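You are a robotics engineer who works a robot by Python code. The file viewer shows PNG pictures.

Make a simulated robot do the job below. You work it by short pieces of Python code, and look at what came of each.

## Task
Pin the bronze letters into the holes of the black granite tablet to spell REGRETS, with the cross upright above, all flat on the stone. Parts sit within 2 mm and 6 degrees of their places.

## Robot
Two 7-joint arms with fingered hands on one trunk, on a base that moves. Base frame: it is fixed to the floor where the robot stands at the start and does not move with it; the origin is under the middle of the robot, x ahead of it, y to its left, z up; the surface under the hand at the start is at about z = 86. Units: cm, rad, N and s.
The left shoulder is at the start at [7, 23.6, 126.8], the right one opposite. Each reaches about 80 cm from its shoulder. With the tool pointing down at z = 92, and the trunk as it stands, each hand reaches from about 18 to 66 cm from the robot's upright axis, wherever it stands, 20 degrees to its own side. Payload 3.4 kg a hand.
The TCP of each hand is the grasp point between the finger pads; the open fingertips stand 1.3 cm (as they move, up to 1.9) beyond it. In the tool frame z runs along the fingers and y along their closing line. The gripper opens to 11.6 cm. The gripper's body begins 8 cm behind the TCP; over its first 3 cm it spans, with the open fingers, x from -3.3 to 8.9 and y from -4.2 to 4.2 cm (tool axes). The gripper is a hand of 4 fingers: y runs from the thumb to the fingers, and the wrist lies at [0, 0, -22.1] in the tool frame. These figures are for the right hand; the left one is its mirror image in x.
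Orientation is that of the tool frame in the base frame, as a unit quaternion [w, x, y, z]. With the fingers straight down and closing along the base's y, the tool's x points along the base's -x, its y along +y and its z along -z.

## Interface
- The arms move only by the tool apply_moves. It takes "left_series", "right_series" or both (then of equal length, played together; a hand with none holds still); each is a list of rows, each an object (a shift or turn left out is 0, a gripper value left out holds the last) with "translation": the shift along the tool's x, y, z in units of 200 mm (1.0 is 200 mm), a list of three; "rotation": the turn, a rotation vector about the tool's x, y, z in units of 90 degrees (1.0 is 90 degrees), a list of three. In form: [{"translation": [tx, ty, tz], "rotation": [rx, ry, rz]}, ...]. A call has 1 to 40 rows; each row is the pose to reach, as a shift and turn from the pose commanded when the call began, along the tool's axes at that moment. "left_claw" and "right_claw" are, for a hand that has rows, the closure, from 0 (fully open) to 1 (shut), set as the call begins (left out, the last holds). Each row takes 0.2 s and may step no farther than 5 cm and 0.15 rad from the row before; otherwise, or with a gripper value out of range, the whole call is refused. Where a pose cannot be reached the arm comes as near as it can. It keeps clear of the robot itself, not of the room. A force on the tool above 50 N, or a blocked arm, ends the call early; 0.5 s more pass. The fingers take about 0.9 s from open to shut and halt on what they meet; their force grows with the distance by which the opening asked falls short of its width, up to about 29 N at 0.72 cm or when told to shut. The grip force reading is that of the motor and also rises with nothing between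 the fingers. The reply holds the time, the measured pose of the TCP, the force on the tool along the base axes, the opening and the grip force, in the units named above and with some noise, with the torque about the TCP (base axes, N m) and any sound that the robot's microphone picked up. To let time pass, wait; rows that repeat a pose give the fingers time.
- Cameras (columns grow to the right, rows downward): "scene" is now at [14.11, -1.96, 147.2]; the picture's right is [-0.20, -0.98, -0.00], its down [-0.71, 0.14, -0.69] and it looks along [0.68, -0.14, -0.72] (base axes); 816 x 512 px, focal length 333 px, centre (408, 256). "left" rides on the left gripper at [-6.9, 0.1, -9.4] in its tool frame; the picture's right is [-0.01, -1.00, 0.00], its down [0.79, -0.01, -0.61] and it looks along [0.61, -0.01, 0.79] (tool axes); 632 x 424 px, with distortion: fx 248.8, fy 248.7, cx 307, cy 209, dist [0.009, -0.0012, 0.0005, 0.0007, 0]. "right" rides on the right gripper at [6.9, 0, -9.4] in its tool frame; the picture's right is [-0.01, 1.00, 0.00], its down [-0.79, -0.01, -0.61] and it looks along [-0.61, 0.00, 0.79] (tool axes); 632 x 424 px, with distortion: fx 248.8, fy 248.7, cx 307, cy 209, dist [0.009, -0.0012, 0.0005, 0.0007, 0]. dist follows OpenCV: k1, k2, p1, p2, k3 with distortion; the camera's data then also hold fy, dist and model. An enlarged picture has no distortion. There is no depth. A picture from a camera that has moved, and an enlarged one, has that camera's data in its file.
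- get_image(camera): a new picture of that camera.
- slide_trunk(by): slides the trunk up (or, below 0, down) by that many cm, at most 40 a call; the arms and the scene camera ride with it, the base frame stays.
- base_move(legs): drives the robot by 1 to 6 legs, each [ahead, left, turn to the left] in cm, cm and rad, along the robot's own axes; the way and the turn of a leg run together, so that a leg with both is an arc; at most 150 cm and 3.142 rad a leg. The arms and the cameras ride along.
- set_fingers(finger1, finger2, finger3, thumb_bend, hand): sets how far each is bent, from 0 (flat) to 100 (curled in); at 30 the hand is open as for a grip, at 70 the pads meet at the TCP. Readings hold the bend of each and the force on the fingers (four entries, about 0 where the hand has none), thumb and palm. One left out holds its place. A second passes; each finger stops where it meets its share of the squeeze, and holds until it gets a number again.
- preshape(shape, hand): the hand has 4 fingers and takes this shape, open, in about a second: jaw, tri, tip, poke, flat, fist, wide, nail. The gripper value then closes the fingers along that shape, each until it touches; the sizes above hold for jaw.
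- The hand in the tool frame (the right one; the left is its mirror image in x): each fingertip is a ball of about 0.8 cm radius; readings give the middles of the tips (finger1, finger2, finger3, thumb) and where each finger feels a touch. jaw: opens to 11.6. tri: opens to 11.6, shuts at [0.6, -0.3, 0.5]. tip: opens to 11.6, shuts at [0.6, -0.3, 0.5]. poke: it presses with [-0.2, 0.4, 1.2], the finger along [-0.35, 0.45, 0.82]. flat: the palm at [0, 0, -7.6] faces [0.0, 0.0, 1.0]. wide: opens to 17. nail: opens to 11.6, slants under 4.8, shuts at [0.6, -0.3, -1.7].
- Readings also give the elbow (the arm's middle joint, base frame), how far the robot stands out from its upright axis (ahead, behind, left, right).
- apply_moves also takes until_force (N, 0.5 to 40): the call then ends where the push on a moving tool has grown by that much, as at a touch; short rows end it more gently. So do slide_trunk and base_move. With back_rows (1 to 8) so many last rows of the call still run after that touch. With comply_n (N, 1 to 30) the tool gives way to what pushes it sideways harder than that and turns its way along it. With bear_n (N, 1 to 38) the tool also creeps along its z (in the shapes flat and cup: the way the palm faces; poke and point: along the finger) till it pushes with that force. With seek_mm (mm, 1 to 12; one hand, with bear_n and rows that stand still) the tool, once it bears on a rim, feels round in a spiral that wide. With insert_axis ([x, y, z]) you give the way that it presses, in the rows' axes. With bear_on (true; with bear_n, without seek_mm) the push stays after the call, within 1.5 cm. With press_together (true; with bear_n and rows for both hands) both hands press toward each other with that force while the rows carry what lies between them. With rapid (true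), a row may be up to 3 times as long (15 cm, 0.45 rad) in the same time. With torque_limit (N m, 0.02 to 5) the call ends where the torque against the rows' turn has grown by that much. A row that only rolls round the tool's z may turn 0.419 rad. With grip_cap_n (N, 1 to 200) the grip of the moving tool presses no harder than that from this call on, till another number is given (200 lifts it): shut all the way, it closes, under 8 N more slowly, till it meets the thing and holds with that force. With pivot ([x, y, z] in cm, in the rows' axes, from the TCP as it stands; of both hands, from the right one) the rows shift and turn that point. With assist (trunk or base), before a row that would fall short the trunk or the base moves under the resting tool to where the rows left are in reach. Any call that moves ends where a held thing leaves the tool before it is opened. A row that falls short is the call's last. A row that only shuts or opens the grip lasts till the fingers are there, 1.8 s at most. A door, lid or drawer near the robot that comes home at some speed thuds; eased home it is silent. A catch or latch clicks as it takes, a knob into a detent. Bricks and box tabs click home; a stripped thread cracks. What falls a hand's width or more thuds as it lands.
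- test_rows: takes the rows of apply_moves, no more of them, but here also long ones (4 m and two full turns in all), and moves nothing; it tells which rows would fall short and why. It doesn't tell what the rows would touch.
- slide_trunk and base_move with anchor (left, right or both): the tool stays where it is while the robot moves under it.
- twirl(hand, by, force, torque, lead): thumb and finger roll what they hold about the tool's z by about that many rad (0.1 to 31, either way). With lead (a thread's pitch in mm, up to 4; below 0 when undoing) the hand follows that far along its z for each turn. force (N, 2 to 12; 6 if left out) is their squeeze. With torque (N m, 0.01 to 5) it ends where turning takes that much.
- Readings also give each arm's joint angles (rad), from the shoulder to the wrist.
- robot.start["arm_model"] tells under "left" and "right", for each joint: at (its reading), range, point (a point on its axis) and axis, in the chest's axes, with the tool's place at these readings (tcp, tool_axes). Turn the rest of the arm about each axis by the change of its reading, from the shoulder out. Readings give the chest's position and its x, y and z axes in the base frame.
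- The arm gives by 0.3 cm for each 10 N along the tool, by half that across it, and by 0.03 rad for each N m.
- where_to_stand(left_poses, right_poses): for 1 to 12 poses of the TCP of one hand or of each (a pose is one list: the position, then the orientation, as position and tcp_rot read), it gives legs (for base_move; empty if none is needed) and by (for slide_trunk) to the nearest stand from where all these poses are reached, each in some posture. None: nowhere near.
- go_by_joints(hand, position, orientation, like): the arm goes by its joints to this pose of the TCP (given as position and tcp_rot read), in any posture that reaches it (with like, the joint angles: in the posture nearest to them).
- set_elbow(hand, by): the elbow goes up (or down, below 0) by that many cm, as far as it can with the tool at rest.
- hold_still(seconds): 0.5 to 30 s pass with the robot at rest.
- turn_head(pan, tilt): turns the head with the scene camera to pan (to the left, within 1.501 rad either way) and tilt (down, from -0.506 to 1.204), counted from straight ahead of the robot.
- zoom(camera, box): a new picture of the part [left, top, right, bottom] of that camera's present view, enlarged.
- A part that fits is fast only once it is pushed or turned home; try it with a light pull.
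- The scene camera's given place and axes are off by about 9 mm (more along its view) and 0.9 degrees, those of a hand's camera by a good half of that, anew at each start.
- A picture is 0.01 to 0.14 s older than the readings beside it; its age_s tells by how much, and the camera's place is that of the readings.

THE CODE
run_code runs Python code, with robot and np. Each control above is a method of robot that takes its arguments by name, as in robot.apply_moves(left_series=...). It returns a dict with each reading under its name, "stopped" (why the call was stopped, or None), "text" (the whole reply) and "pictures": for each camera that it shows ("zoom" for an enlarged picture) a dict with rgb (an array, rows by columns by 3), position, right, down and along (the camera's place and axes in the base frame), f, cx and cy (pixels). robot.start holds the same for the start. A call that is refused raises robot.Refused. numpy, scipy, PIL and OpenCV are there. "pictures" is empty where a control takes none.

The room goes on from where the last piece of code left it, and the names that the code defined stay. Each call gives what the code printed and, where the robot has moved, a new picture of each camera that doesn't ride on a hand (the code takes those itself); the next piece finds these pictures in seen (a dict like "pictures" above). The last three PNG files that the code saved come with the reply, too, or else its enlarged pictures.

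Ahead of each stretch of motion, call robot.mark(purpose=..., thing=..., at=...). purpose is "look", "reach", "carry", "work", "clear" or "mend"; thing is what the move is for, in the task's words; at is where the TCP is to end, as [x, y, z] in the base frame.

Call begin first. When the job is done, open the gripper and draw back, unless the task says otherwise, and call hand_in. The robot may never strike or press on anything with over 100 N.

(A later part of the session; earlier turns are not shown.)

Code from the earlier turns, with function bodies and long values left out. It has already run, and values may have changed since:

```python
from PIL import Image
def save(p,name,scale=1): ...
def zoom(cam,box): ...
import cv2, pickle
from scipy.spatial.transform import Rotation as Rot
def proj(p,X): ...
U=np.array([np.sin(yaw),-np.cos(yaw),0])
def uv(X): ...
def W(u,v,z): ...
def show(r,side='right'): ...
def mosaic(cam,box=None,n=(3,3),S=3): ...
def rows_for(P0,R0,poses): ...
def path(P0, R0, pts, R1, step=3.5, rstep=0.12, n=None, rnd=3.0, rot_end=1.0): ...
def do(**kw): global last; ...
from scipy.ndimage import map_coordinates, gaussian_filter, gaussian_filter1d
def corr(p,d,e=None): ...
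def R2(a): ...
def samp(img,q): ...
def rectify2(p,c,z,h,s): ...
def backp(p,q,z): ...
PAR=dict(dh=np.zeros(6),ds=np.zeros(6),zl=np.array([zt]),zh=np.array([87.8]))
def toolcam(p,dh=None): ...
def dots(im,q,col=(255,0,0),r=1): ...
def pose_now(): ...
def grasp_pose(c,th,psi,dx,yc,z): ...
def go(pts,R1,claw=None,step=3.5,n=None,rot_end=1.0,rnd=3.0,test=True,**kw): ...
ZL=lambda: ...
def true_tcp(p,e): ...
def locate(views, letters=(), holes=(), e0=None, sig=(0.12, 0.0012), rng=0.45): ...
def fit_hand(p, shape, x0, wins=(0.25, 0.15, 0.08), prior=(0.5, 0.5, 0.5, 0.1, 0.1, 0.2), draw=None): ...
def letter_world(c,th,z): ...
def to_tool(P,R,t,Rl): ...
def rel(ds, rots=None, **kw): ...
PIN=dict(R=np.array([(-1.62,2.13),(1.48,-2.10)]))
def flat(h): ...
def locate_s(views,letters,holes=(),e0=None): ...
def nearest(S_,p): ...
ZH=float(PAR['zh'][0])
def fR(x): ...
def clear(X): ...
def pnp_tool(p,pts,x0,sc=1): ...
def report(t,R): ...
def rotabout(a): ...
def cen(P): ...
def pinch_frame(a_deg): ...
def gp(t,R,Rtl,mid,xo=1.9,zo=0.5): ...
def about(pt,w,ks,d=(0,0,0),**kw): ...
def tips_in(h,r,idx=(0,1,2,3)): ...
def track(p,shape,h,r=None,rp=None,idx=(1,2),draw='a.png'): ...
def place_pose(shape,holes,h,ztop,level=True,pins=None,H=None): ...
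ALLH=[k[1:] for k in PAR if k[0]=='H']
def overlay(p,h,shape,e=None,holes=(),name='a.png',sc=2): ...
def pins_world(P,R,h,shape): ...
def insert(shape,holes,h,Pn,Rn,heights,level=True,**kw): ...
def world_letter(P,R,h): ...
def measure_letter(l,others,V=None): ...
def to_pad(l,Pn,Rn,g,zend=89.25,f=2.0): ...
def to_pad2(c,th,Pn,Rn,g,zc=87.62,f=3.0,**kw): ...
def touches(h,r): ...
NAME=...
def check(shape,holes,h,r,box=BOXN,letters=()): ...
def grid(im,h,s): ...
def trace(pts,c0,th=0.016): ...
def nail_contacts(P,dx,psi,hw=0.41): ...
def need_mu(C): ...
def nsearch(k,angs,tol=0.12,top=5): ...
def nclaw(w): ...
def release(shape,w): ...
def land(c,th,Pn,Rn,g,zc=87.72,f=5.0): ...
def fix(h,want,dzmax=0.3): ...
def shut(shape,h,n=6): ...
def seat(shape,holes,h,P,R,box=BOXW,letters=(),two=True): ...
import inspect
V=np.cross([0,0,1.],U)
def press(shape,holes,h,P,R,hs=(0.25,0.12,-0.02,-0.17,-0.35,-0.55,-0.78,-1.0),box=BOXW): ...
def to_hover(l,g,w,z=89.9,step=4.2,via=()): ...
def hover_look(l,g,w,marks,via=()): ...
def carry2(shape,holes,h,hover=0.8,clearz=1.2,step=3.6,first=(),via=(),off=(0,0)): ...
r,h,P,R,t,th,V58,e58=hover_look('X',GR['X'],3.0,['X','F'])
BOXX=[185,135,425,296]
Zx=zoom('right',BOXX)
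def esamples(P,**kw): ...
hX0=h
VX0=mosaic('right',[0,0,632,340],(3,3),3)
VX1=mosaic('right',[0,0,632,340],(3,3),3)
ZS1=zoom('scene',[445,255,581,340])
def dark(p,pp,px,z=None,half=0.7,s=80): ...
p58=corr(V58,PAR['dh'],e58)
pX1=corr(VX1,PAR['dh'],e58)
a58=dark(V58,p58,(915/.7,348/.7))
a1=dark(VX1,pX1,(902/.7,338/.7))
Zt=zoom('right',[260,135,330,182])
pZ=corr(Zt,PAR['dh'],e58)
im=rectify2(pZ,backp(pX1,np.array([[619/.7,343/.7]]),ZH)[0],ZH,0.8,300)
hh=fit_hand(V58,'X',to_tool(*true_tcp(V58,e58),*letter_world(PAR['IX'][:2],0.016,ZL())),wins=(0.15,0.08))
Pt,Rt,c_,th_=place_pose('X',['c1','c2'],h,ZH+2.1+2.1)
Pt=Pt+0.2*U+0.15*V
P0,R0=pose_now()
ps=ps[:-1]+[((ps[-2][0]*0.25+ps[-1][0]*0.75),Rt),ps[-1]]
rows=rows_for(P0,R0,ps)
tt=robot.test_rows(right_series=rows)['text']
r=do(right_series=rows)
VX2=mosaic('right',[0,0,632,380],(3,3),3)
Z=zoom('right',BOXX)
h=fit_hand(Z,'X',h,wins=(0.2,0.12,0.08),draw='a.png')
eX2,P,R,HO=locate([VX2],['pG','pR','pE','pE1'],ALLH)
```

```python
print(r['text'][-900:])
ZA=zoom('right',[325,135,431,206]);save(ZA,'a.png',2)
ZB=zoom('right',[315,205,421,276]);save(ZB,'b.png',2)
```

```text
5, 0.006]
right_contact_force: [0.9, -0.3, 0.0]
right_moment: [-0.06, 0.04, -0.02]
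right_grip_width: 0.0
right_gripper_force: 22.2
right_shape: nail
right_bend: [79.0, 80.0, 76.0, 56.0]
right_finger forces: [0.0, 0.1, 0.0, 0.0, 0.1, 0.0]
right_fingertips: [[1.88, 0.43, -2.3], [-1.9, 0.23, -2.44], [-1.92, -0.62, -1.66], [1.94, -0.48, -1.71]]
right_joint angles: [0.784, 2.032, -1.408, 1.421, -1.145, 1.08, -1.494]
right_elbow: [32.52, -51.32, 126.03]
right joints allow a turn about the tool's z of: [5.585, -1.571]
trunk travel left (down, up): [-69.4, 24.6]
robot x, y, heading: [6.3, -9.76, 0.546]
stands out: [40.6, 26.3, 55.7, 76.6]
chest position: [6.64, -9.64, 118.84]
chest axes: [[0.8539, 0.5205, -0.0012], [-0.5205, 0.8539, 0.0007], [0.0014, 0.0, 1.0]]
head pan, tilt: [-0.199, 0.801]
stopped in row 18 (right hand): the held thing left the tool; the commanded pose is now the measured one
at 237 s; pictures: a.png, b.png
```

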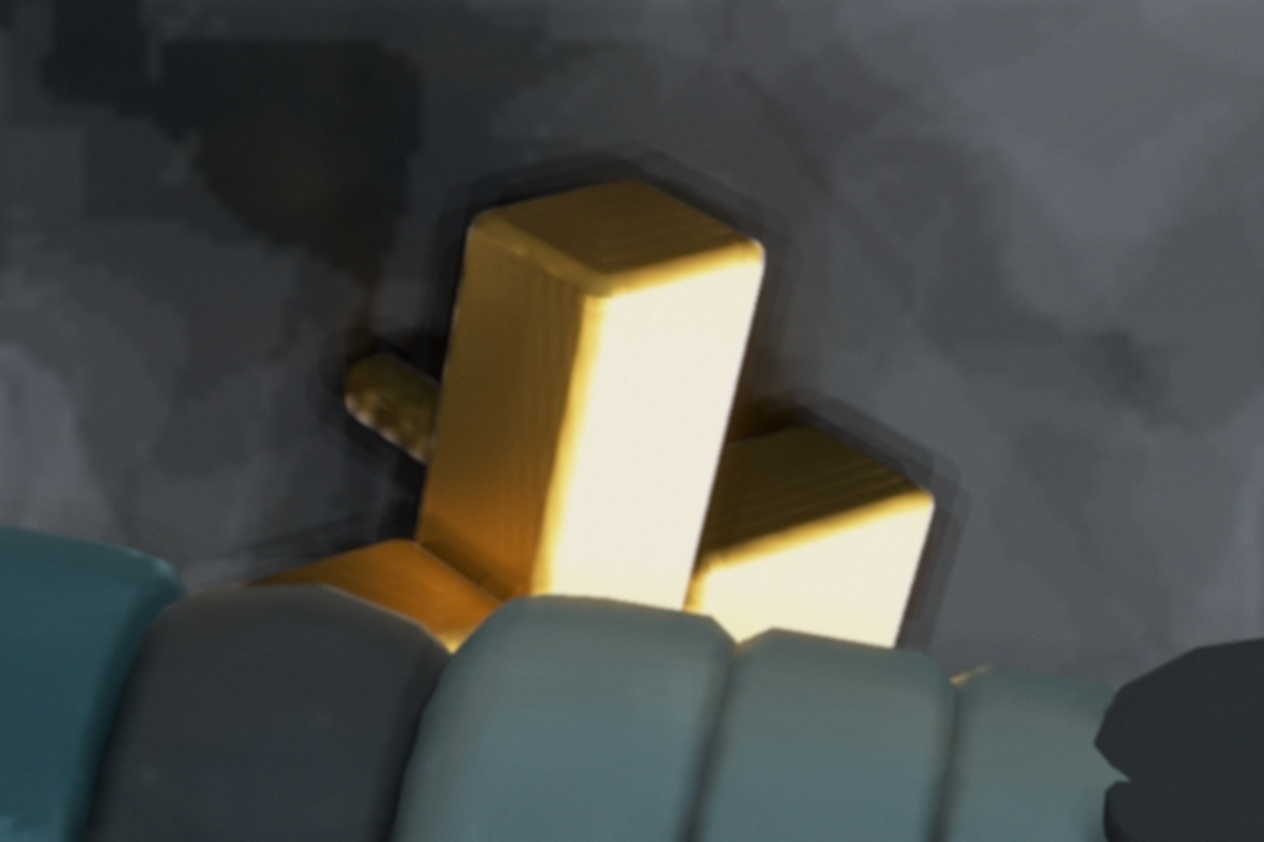

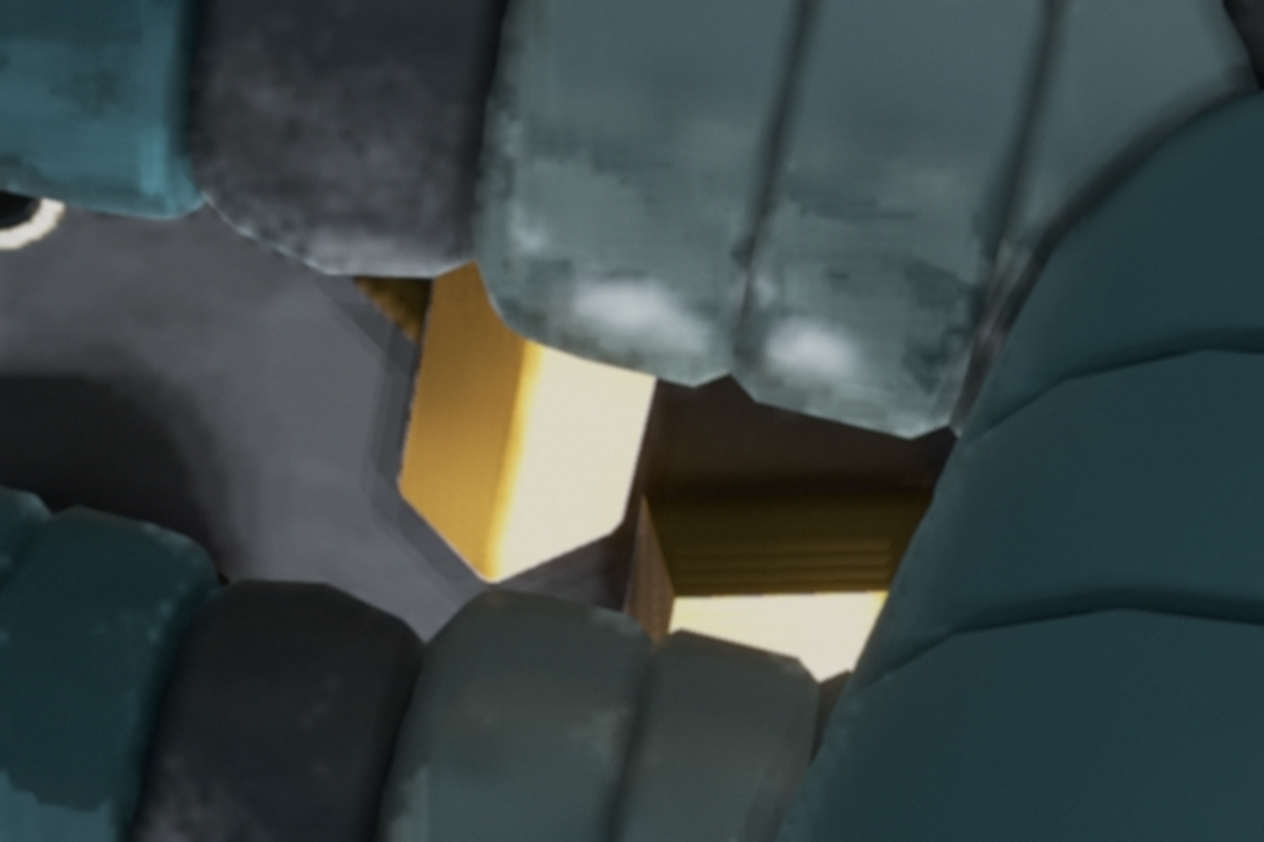

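```python
from scipy.optimize import least_squares
LX=3.365;AX=2.085;Y0,Y1=0.79,1.78;PINT=np.array([[0,2.02,-2.1],[0,-2.557,-2.1]])
def Xedges():
    E=[]
    for lo,hi in[((-.5,-LX,-.9),(.5,LX,0)),((-AX,Y0,-.9),(AX,Y1,0))]:
        C=np.array([[x,y,z] for x in(lo[0],hi[0]) for y in(lo[1],hi[1]) for z in(lo[2],hi[2])])
        for i in range(8):
            for j in range(i+1,8):
                if np.sum(C[i]!=C[j])==1: E.append((C[i],C[j]))
    for p in PINT: E.append((p,p+[0,0,1.2]))
    return E
def drawX(pic,cam,t,R,name,sc=2):
    im=cv2.resize(pic['rgb'],None,fx=sc,fy=sc,interpolation=cv2.INTER_CUBIC)
    for a,b in Xedges():
        q=sc*proj(cam,np.array([a,b])@R.T+t);cv2.line(im,tuple(np.round(q[0]).astype(int).tolist()),tuple(np.round(q[1]).astype(int).tolist()),(255,0,0),1,cv2.LINE_AA)
    Image.fromarray(im).save(name)
TW=np.array([U,V,[0,0,1.]]).T
def Xpose(x): return W(*x[:3]),TW@Rot.from_euler('ZXY',x[3:]).as_matrix()
cA=corr(ZA,PAR['dh'],eX2);cB=corr(ZB,PAR['dh'],eX2)
obs=[(cA,(-.5,LX,0),(595,283)),(cA,(.5,LX,0),(770,243)),(cA,(-.5,LX,-.9),(468,213)),(cA,(.5,LX,-.9),(635,175)),(cA,(AX,Y1,0),(941,492)),(cA,(AX,Y1,-.9),(805,422)),(cA,(-.5,Y1,-.9),(415,538)),
 (cB,(-.5,-LX,0),(488,589)),(cB,(.5,-LX,0),(625,530)),(cB,(-.5,-LX,-.9),(396,488))]
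def f(x):
    t,R=Xpose(x);return np.concatenate([proj(c,R@np.array(X)+t)[0]-np.array(q)/2 for c,X,q in obs])
s=least_squares(f,[76,29,90,0,0,0.5]);xX=s.x;print(xX[:3].round(2),np.degrees(xX[3:]).round(1),f(xX).round(1))
t,Rx=Xpose(xX)
for nm,X in[('pin top',PINT[0]),('pin bottom',PINT[1]),('arm low',(AX,Y1,-.9)),('arm low2',(AX,Y0,-.9)),('left arm high',(-AX,1.28,0)),('left arm under',(-AX,1.28,-.9)),('stem bottom',(.5,-LX,-.9)),('stem top',(0,LX,0))]: print(nm,uv(t+Rx@np.array(X)).round(2))
drawX(ZA,cA,t,Rx,'a.png');drawX(ZB,cB,t,Rx,'b.png')
```

```text
[75.19 28.98 89.77] [-2.3 -1.2 28. ] [ 2.7  1.6  1.8  1.8 -2.4 -0.8 -1.3  0.5 -0.8  2.1  0.4  0.2 -2.6 -5.6  1.3 -0.2  2.5  0.1 -1.6  0.2]
pin top [74.29 31.   87.87]
pin bottom [74.11 26.42 87.97]
arm low [76.68 30.66 87.96]
arm low2 [76.64 29.67 87.98]
left arm high [73.41 30.35 90.72]
left arm under [72.98 30.35 89.93]
stem bottom [75.08 25.59 88.81]
stem top [75.33 32.34 89.7 ]
at 237 s; pictures: a.png, b.png
```

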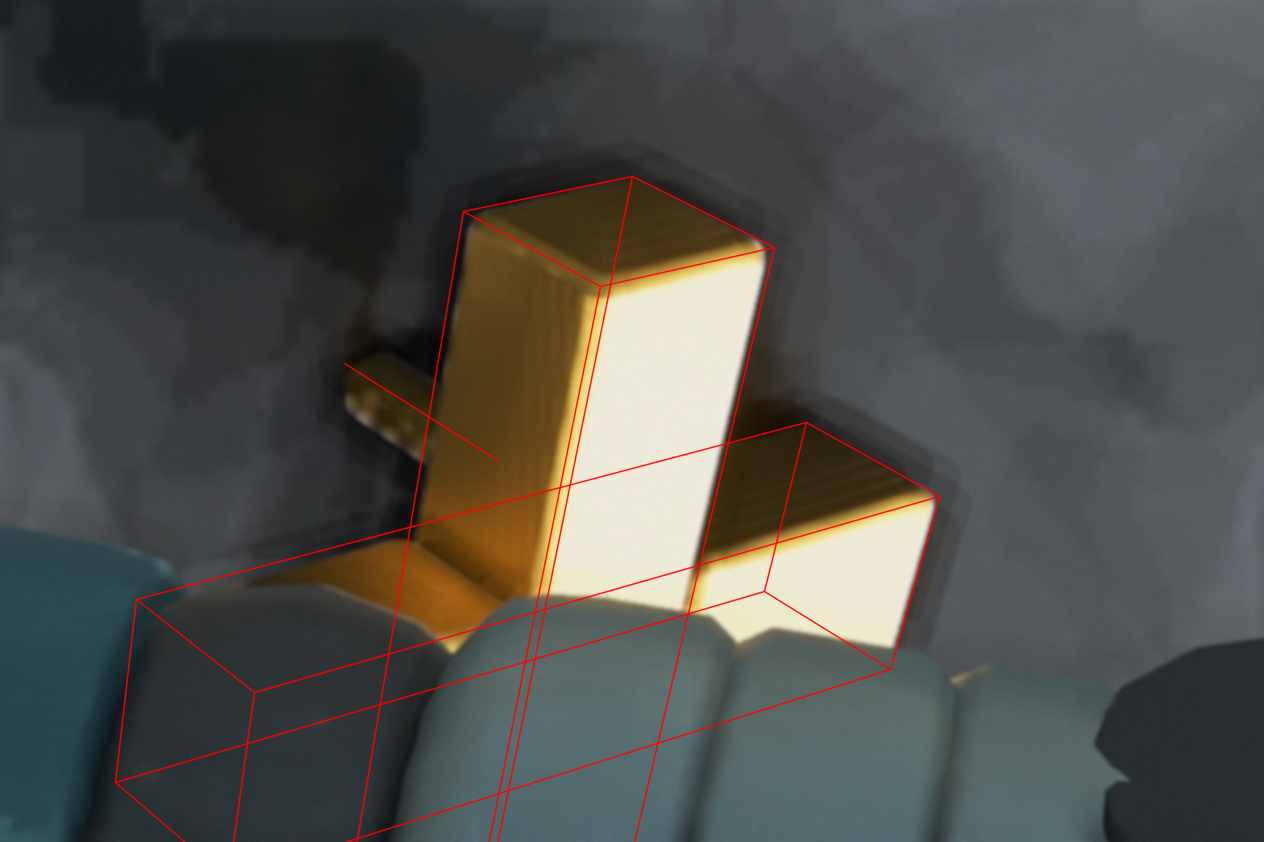

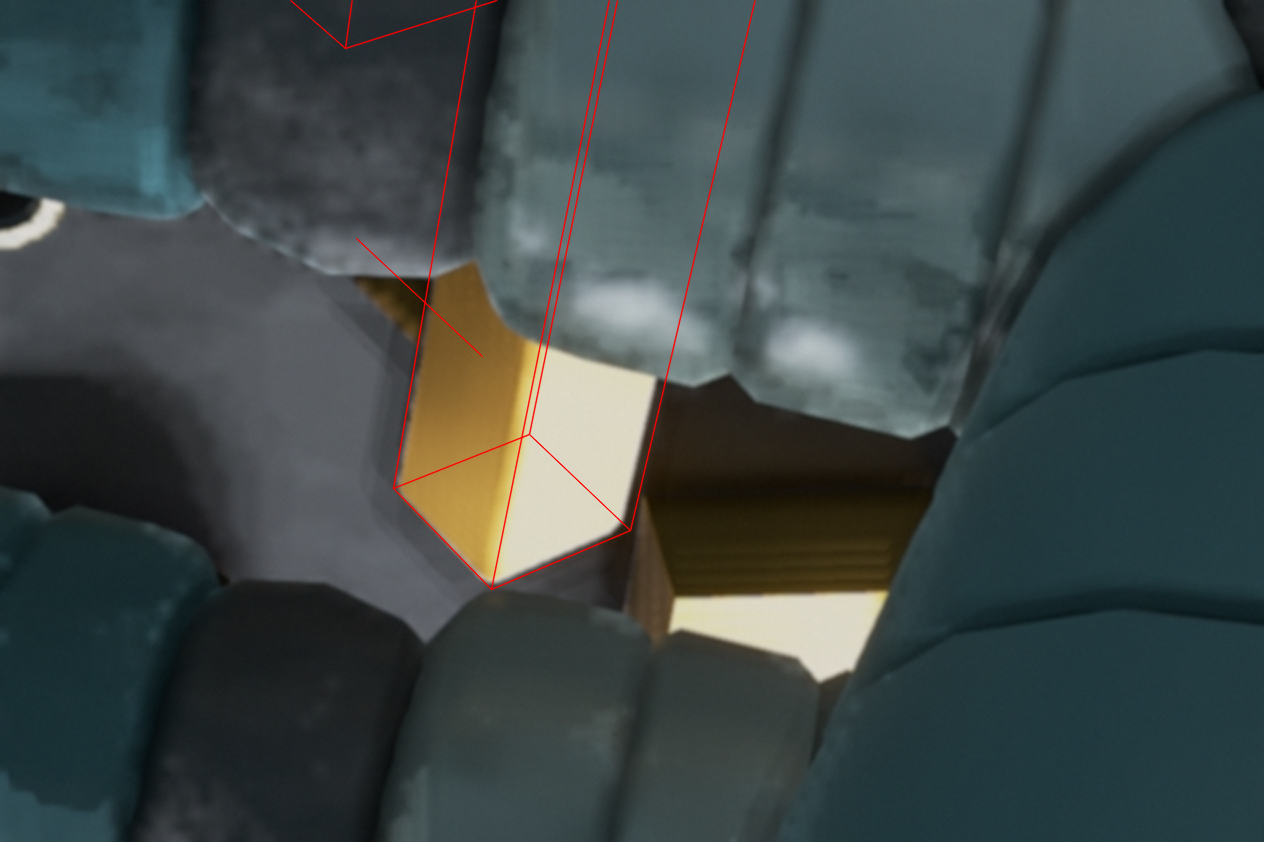

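```python
P0,R0=pose_now();Pa=W(75.2,30.1,93.6);Ra=grasp_pose((75,29),np.radians(-2.3),np.pi/2,0,0,90)[1]
robot.mark(purpose='mend',thing=NAME['X'],at=[float(x) for x in W(74.9,30.1,90.1)])
r=go([P0+[0,0,1.6],Pa],Ra,claw=nclaw(4.7),step=2.0,rnd=1.2)
r=robot.preshape(shape='jaw',hand='right');show(r);last=r
VX3=mosaic('right',[0,0,632,380],(3,3),3);save(VX3,'b.png',0.7)
eX3,P,R,HO=locate([VX3],['pG','pR','pE','pE1'],ALLH)
ZC=zoom('right',[245,135,375,222]);save(ZC,'a.png',2)
```

```text
t 239.5 stop None | pos [58.34, -62.4, 93.6] uv [74.96 30.19 93.6 ] q [-0.003, 0.992, -0.129, 0.001] F [-0.1, -0.6, -0.4] M [-0.02, 0.01, 0.02] w 4.72 gf 0.1
   tips [[1.86, 2.75, -1.37], [-1.9, 2.83, -1.32], [-1.86, -2.84, -1.43], [1.91, -2.9, -1.5]] ff [0.1, 0.0, 0.1, 0.1, 0.1, 0.0] bend [58.0, 58.0, 58.0, 48.0] j [0.815, 2.073, -1.429, 1.307, -1.059, 1.168, -1.613] elb [31.53, -51.75, 126.39]
   extra {"right joints allow a turn about the tool's z of": [5.585, -1.396]}
   cam-tcp uv [75.001 30.038 93.573] err [-0.199 -0.062 -0.027] rot err [ 0.17 -0.19  0.  ]
t 240.4 stop None | pos [58.34, -62.4, 93.6] uv [74.96 30.19 93.6 ] q [-0.003, 0.992, -0.129, 0.001] F [-0.2, 0.0, 0.3] M [-0.01, -0.03, 0.01] w 11.54 gf 0.1
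   tips [[1.88, 6.47, 0.49], [-1.87, 6.53, 0.5], [-1.84, -6.47, 0.55], [1.97, -6.43, 0.51]] ff [0.0, 0.1, 0.0, 0.0, 0.1, 0.0] bend [31.0, 31.0, 31.0, 30.0] j [0.815, 2.073, -1.429, 1.307, -1.059, 1.168, -1.613] elb [31.53, -51.75, 126.39]
locate [('pG', 193), ('pR', 156), ('pE', 204)] ['c1', 'c2'] e [-0.094  0.26   0.163 -0.    -0.001 -0.   ] rms 0.3 tcp [74.771 29.909 93.731] sd [0.017 0.019 0.02 ]
at 240 s; pictures: scene, b.png, a.png
```

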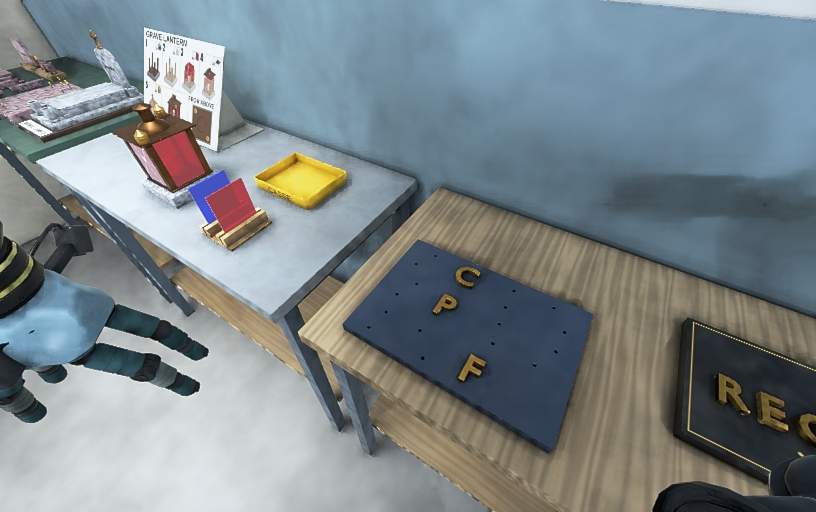

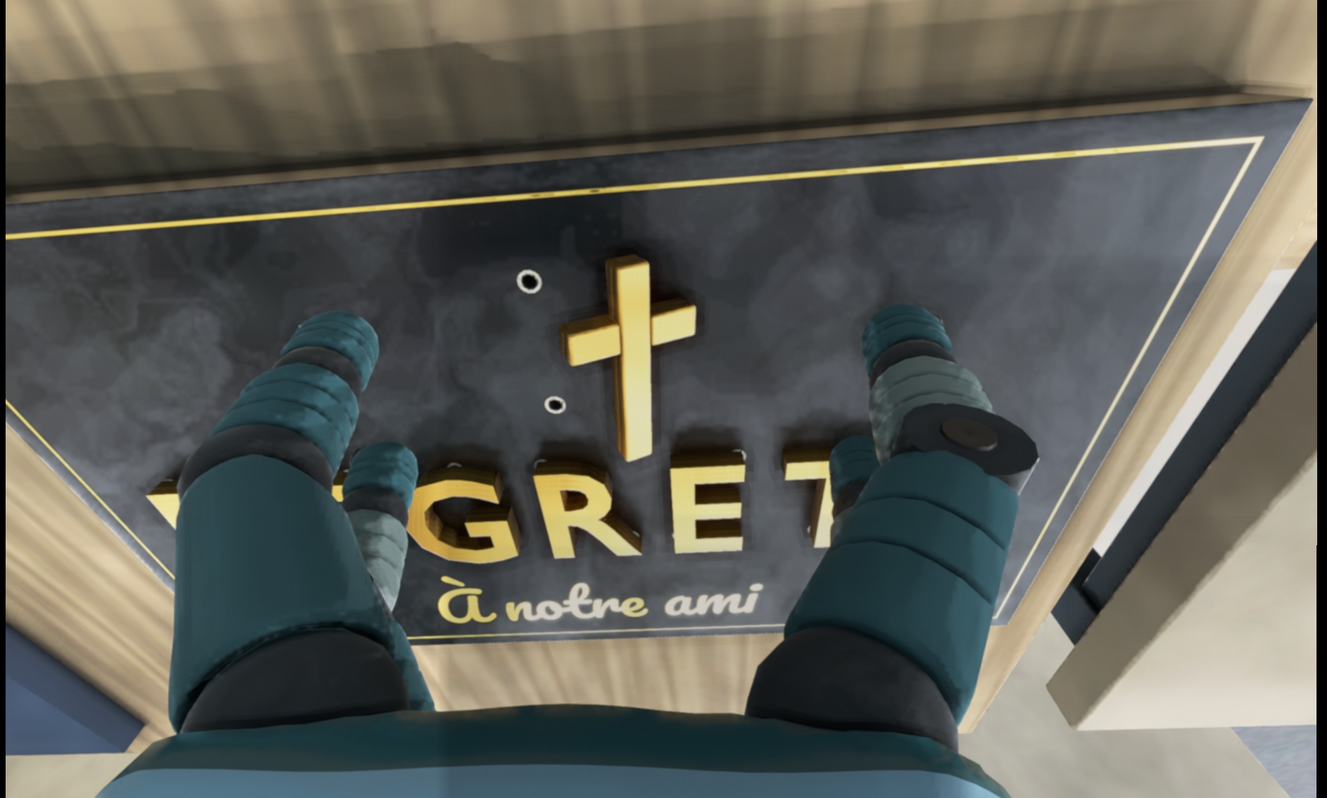

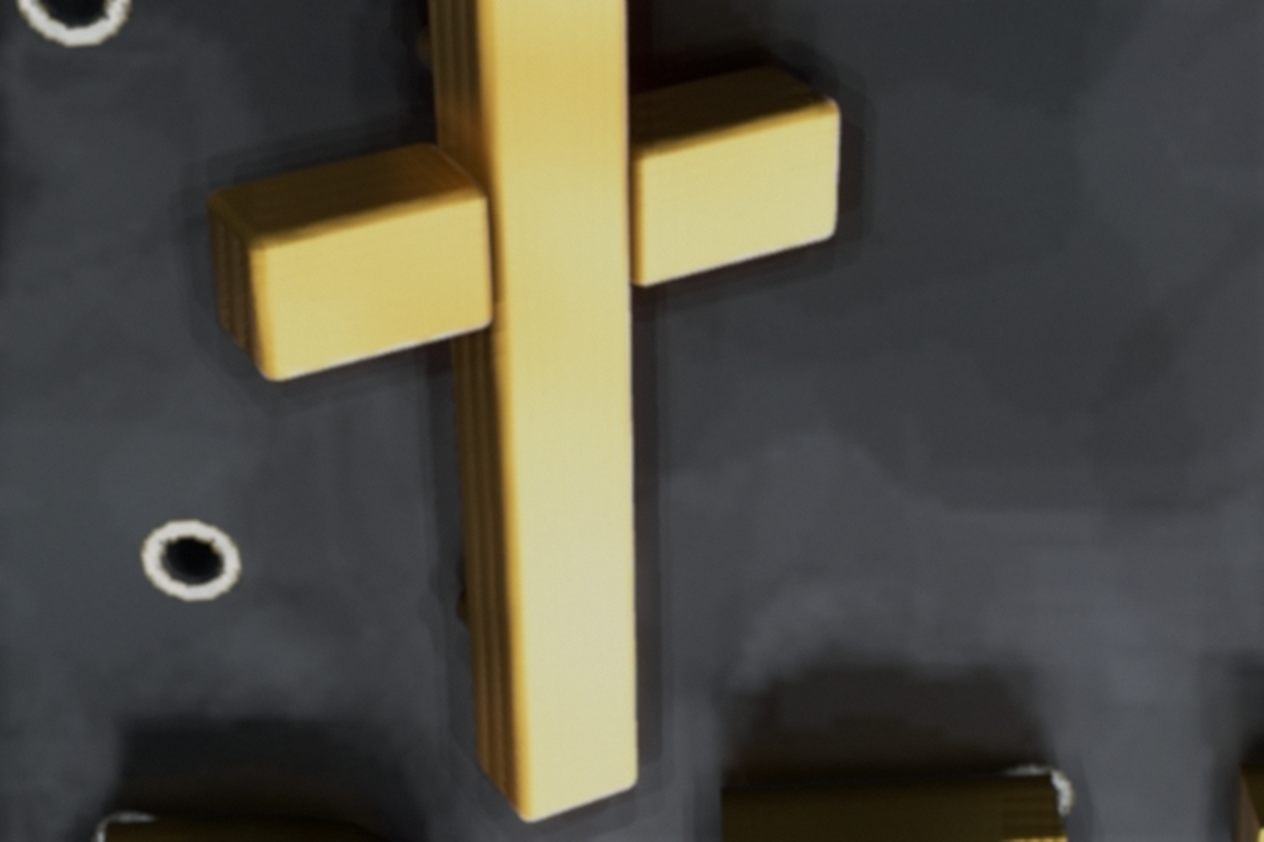

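```python
GX=dict(L=3.365,A=2.085,y0=0.79,y1=1.78,w=0.5,r=0.1,T=0.9)
def sdf_box(p,c,hf,r):
    q=np.abs(p-c)-(hf-r);return np.linalg.norm(np.maximum(q,0),axis=-1)+np.minimum(q.max(-1),0)-r
def raydist(o,d,G=None):
    G=G or GX;out=[];s0=-(d@o)/(d*d).sum(1)
    for c,hf in[((0,0,-G['T']/2),(G['w'],G['L'],G['T']/2)),((0,(G['y0']+G['y1'])/2,-G['T']/2),(G['A'],(G['y1']-G['y0'])/2,G['T']/2))]:
        c=np.array(c);hf=np.array(hf);lo=s0-4.5;hi=s0+4.5
        for _ in range(26):
            a=lo+0.382*(hi-lo);b=lo+0.618*(hi-lo);m=sdf_box(o+a[:,None]*d,c,hf,G['r'])<sdf_box(o+b[:,None]*d,c,hf,G['r'])
            hi=np.where(m,b,hi);lo=np.where(m,lo,a)
        out.append(sdf_box(o+((lo+hi)/2)[:,None]*d,c,hf,G['r']))
    return np.minimum(*out)
def rays(c,q):
    d=c['along']+np.outer((q[:,0]-c['cx'])/c['f'],c['right'])+np.outer((q[:,1]-c['cy'])/c['f'],c['down']);return d/np.linalg.norm(d,axis=1)[:,None]
def sil_pts(p,step=4):
    im=gaussian_filter(p['rgb'].astype(np.float32),(0.8,0.8,0));dch=im[...,0]-im[...,2]
    m=(dch>14).astype(np.uint8);cs,_=cv2.findContours(m,cv2.RETR_LIST,cv2.CHAIN_APPROX_NONE)
    Q=np.concatenate([c[::step,0] for c in cs if len(c)>30]).astype(float)+0.5
    gy,gx=np.gradient(gaussian_filter(m.astype(np.float32),2));n=-np.c_[samp(gx,Q),samp(gy,Q)];n/=np.linalg.norm(n,axis=1)[:,None]+1e-9
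    s=np.linspace(-7,5,25);PP=(Q[:,None]+s[None,:,None]*n[:,None]).reshape(-1,2)
    Rr=samp(im[...,0],PP).reshape(len(Q),-1);D=samp(dch,PP).reshape(len(Q),-1);Gg=samp(im[...,1],PP).reshape(len(Q),-1)
    ok=~np.isnan(Rr).any(1);Rr=np.nan_to_num(Rr);D=np.nan_to_num(D);Gg=np.nan_to_num(Gg)
    S_=Rr+D;gr=-np.gradient(S_,axis=1);k=gr[:,6:-1].argmax(1)+6;ar=np.arange(len(Q))
    a,b,c=gr[ar,k-1],gr[ar,k],gr[ar,k+1];ss=s[k]+0.5*np.clip(0.5*(a-c)/(a-2*b+c-1e-9),-.5,.5)
    ok&=(b>2.5)&(Gg[:,-1]-Rr[:,-1]<9)&(D[:,-1]<8)
    return (Q+ss[:,None]*n)[ok]
def fitX(pics,cams,t0,R0,gate=(0.3,0.12,0.07),prior=(1,1,1,.3,.3,.3),extra=None,shape=False,draw='a.png'):
    Qs=[sil_pts(p) for p in pics];Ds=[rays(c,q) for c,q in zip(cams,Qs)];keys=['L','A','y0','y1','w','r','T'] if shape else []
    x=np.zeros(6+len(keys));pr=np.r_[prior,[0.05]*len(keys)]
    def un(x):
        G=dict(GX)
        for k,v in zip(keys,x[6:]): G[k]+=v
        return t0+x[:3],Rot.from_rotvec(x[3:6]).as_matrix()@R0,G
    def dist(x,Ds):
        t,R,G=un(x);return [raydist(R.T@(c['position']-t),d@R,G) for c,d in zip(cams,Ds)]
    for g in gate:
        M=[np.abs(e)<g for e in dist(x,Ds)];DD=[d[m] for d,m in zip(Ds,M)]
        def f(x): return np.concatenate([np.concatenate(dist(x,DD))/0.03,extra(*un(x)[:2]) if extra else [],x/pr])
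        s=least_squares(f,x,loss='soft_l1',diff_step=None,x_scale=0.1,jac=lambda x:np.array([(f(x+1e-3*e)-f(x-1e-3*e))/2e-3 for e in np.eye(len(x))]).T,max_nfev=12);x=s.x
    sd=np.sqrt(np.diag(np.linalg.inv(s.jac.T@s.jac)));t,R,G=un(x)
    print('fitX n',[int(m.sum()) for m in M],'med %.3f'%np.median(np.abs(np.concatenate(dist(x,DD)))),'sd',sd.round(3),{k:round(G[k],3) for k in keys})
    if draw:
        drawX(pics[0],cams[0],t,R,draw);im=np.array(Image.open(draw));dots(im,2*Qs[0][M[0]],(0,255,0));Image.fromarray(im).save(draw)
    return t,R,G
def rest(t,R): return np.array([(t+R@p)[2]-ZH for p in[(0.08,2.02,-2.1),(0.08,-2.557,-2.1),(AX,1.28,-0.9)]])/0.04
def sayX(t,R):
    e=Rot.from_matrix(TW.T@R).as_euler('ZXY',degrees=True);print('cross at',uv(t).round(3),'yaw,pitch,roll',e.round(2),'pins',[uv(t+R@p).round(2).tolist() for p in PINT])
ZC=zoom('right',[215,112,385,226]);cC=corr(ZC,PAR['dh'],eX3)
x0=np.r_[75.09,29.2,90.05,np.radians([-2.3,0,29])]
tX,RX,G=fitX([ZC,ZA,ZB],[cC,cA,cB],*Xpose(x0),extra=rest,shape=True);sayX(tX,RX);print(rest(tX,RX)*0.04)
tX2,RX2,_=fitX([ZC,ZA,ZB],[cC,cA,cB],*Xpose(x0),shape=True,draw=None);sayX(tX2,RX2)
```

```text
fitX n [233, 139, 50] med 0.003 sd [0.014 0.008 0.017 0.008 0.005 0.001 0.013 0.01  0.014 0.012 0.006 0.206 0.015] {'L': np.float64(3.337), 'A': np.float64(2.05), 'y0': np.float64(0.818), 'y1': np.float64(1.739), 'w': np.float64(0.47), 'r': np.float64(-0.067), 'T': np.float64(0.86)}
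cross at [75.133 29.107 89.96 ] yaw,pitch,roll [-2.18 -0.26 28.47] pins [[74.21, 31.16, 88.1], [74.04, 26.58, 88.13]]
[-0.132 -0.111 -0.03 ]
fitX n [233, 139, 50] med 0.003 sd [0.014 0.008 0.017 0.008 0.005 0.001 0.013 0.01  0.014 0.012 0.006 0.199 0.015] {'L': np.float64(3.344), 'A': np.float64(2.054), 'y0': np.float64(0.819), 'y1': np.float64(1.743), 'w': np.float64(0.472), 'r': np.float64(-0.066), 'T': np.float64(0.851)}
cross at [75.13  29.095 89.939] yaw,pitch,roll [-2.17 -0.24 28.29] pins [[74.21, 31.14, 88.08], [74.04, 26.57, 88.1]]
at 240 s; pictures: a.png
```

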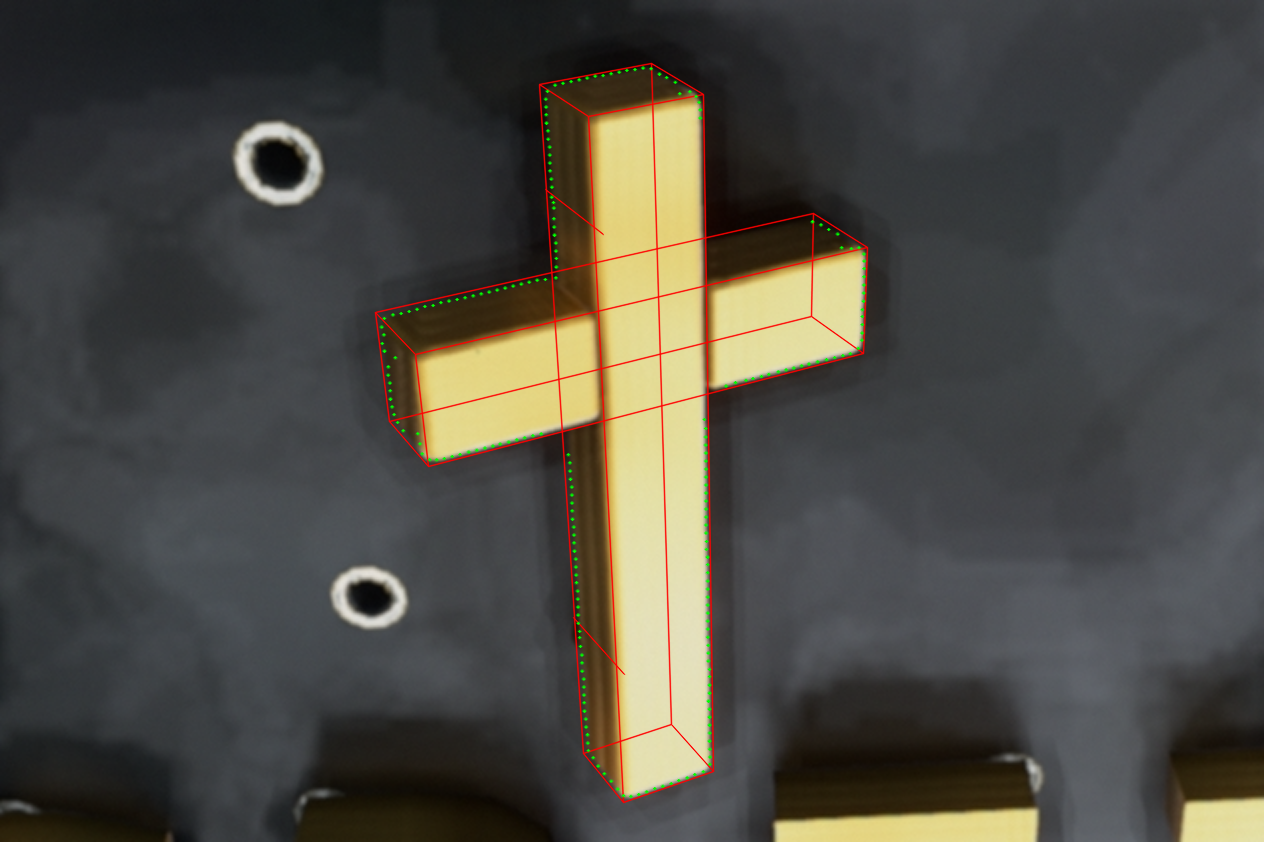

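```python
src=inspect.getsource(fitX).replace("['L','A','y0','y1','w','r','T']","['L','A','y0','y1','w','T']");exec(src)
GX['r']=0.08
tX,RX,G=fitX([ZC,ZA,ZB],[cC,cA,cB],tX2,RX2,shape=True,draw=None);sayX(tX,RX);GX.update({k:float(v) for k,v in G.items()});print(GX)
# check of the model on the earlier flat view in the pad
cx_=toolcam(Zx);tf,Rf,_=fitX([Zx],[cx_],hX0[0]+hX0[1]@[0.032,0,0],hX0[1],draw='b.png');print(tf.round(3),np.degrees(Rf[:2,2]).round(2),hX0[0])
def graspX(t,R,beta,dx,depth):
    # tool z leans by beta about the stem; ball centres (tool z=+0.5) lie 'depth' under the face
    ey=R[:,1].copy();ey[2]=0;ey/=np.linalg.norm(ey);ex=np.cross(ey,[0,0,1.])
    zt=-(np.sin(beta)*ex+np.cos(beta)*np.array([0,0,1.]));Rt=np.array([ey,np.cross(zt,ey),zt]).T
    return t+R@np.array([0,dx,-depth])-0.5*zt,Rt
beta=np.radians(24)
Pg,Rg=graspX(tX,RX,beta,0.85,0.36);print(uv(Pg),Rot.from_matrix(Rg@R.T).as_rotvec(degrees=True))
for w in(1.0,1.5,1.8): print(w,'right ball bottom',(Pg+Rg@[0,w/2+0.8,0.5])[2]-0.8)
P0,R0=pose_now();Pp=Pg-1.9*Rg[:,2]
rows=rows_for(P0,R0,path(P0,R0,[Pp+[0,0,1.0],Pp],Rg,step=1.0)+[(Pg,Rg)]);print(len(rows),robot.test_rows(right_series=rows)['text'])
```

```text
fitX n [232, 135, 48] med 0.004 sd [0.01  0.006 0.013 0.006 0.004 0.001 0.01  0.008 0.01  0.009 0.004 0.012] {'L': np.float64(3.369), 'A': np.float64(2.076), 'y0': np.float64(0.802), 'y1': np.float64(1.77), 'w': np.float64(0.493), 'T': np.float64(0.893)}
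cross at [75.14  29.087 89.951] yaw,pitch,roll [-2.17 -0.22 28.18] pins [[74.23, 31.14, 88.09], [74.05, 26.56, 88.11]]
{'L': 3.36855535500823, 'A': 2.0762632290300624, 'y0': 0.8019493280659366, 'y1': 1.769734216691523, 'w': 0.49298603609274166, 'r': 0.08, 'T': 0.8929555087808718}
fitX n [211] med 0.005 sd [0.016 0.004 0.021 0.004 0.013 0.002] {}
[-1.145  0.049 -1.592] [-0.6 -0. ] [-1.153  0.023 -1.527]
[75.206 29.934 90.087] [23.052 -5.852  0.187]
1.0 right ball bottom 88.30118923215386
1.5 right ball bottom 88.1995050713849
1.8 right ball bottom 88.13849457492354
6 every row is in reach
right fingertips at the last pose, as now bent (base frame): [[58.3, -68.6, 87.0], [54.6, -67.6, 87.0], [57.6, -56.1, 92.3], [61.3, -57.2, 92.2]]
at 240 s; pictures: scene, b.png
```

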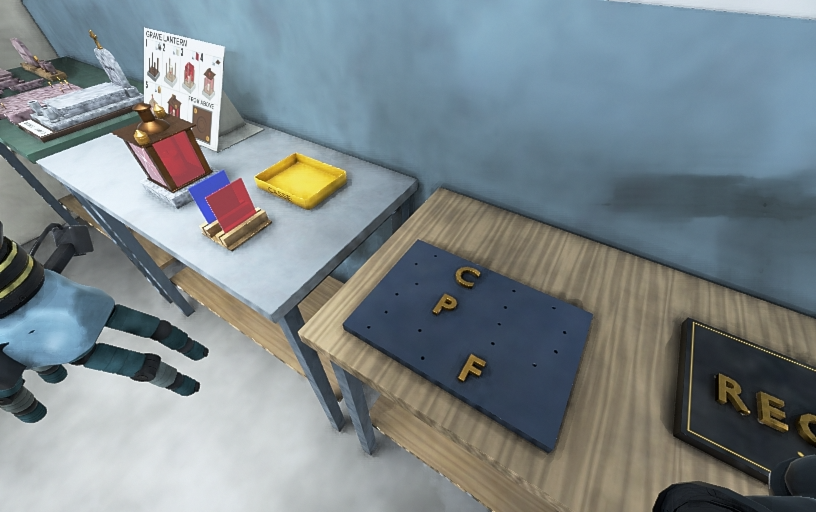

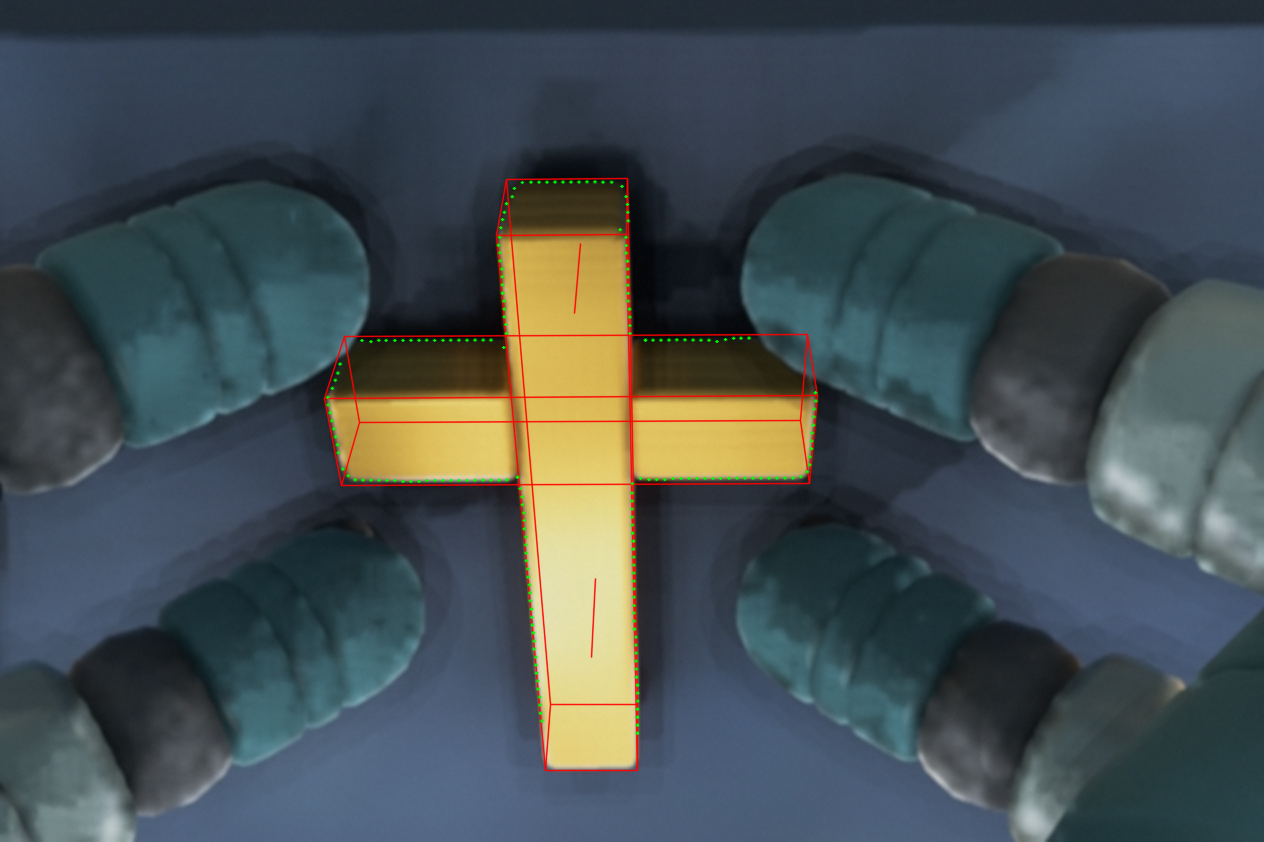

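```python
beta=np.radians(22.5);DXJ=0.88;DEP=0.36
Pg,Rg=graspX(tX,RX,beta,DXJ,DEP);Pp=Pg-1.8*Rg[:,2]
rows=rows_for(P,R,path(P,R,[Pp+[0,0,1.0],Pp],Rg,n=7));tt=robot.test_rows(right_series=rows)['text'];assert tt.startswith('every'),tt
robot.mark(purpose='mend',thing=NAME['X'],at=[float(x) for x in Pg])
r=do(right_series=rows,right_claw=nclaw(1.8),grip_cap_n=12)
VX4=mosaic('right',[0,0,632,380],(3,3),3);save(VX4,'b.png',0.7)
eX4,P,R,HO=locate([VX4],['pG','pR','pE','pE1'],ALLH)
BOXJ=[200,95,410,236]
ZD=zoom('right',BOXJ);tx,Rx,_=fitX([ZD],[toolcam(ZD)],R.T@(tX-P),R.T@RX,gate=(0.25,0.1,0.06),prior=(.2,.2,.2,.03,.03,.03))
print('in tool',tx.round(3),'from landmarks',(R.T@(tX-P)).round(3),'wanted',(Rg.T@(tX-Pp)).round(3));sayX(P+R@tx,R@Rx)
print('rot err',Rot.from_matrix(R@Rg.T).as_rotvec(degrees=True).round(2))
```

```text
t 242.4 stop None | pos [57.82, -63.48, 91.63] uv [76.13 29.91 91.63] q [-0.193, 0.973, -0.127, 0.025] F [0.5, 0.4, -0.2] M [0.05, 0.01, 0.05] w 1.87 gf 0.2
   tips [[1.9, 1.63, 0.39], [-1.91, 1.6, 0.41], [-1.89, -1.57, 0.34], [1.89, -1.62, 0.43]] ff [0.0, 0.0, 0.1, 0.0, 0.0, 0.0] bend [65.0, 65.0, 65.0, 64.0] j [1.098, 1.888, -1.775, 0.801, -0.616, 1.4, -2.066] elb [34.19, -52.1, 120.97]
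   extra {"right joints allow a turn about the tool's z of": [5.236, -1.047]}
locate [('pG', 73), ('pR', 113), ('pE', 146), ('pE1', 25)] ['c1', 'c2'] e [-0.136  0.253  0.078  0.002  0.     0.   ] rms 0.31 tcp [75.941 29.772 91.766] sd [0.02  0.015 0.021]
fitX n [140] med 0.006 sd [0.021 0.004 0.041 0.011 0.013 0.002] {}
in tool [-0.663 -0.017  1.908] from landmarks [-0.713 -0.02   1.975] wanted [-0.879  0.034  1.939]
cross at [75.17  29.136 90.011] yaw,pitch,roll [-2.2   0.2  27.83] pins [[74.27, 31.2, 88.16], [74.09, 26.62, 88.14]]
rot err [-0.01  0.13 -0.14]
at 242 s; pictures: scene, b.png, a.png
```

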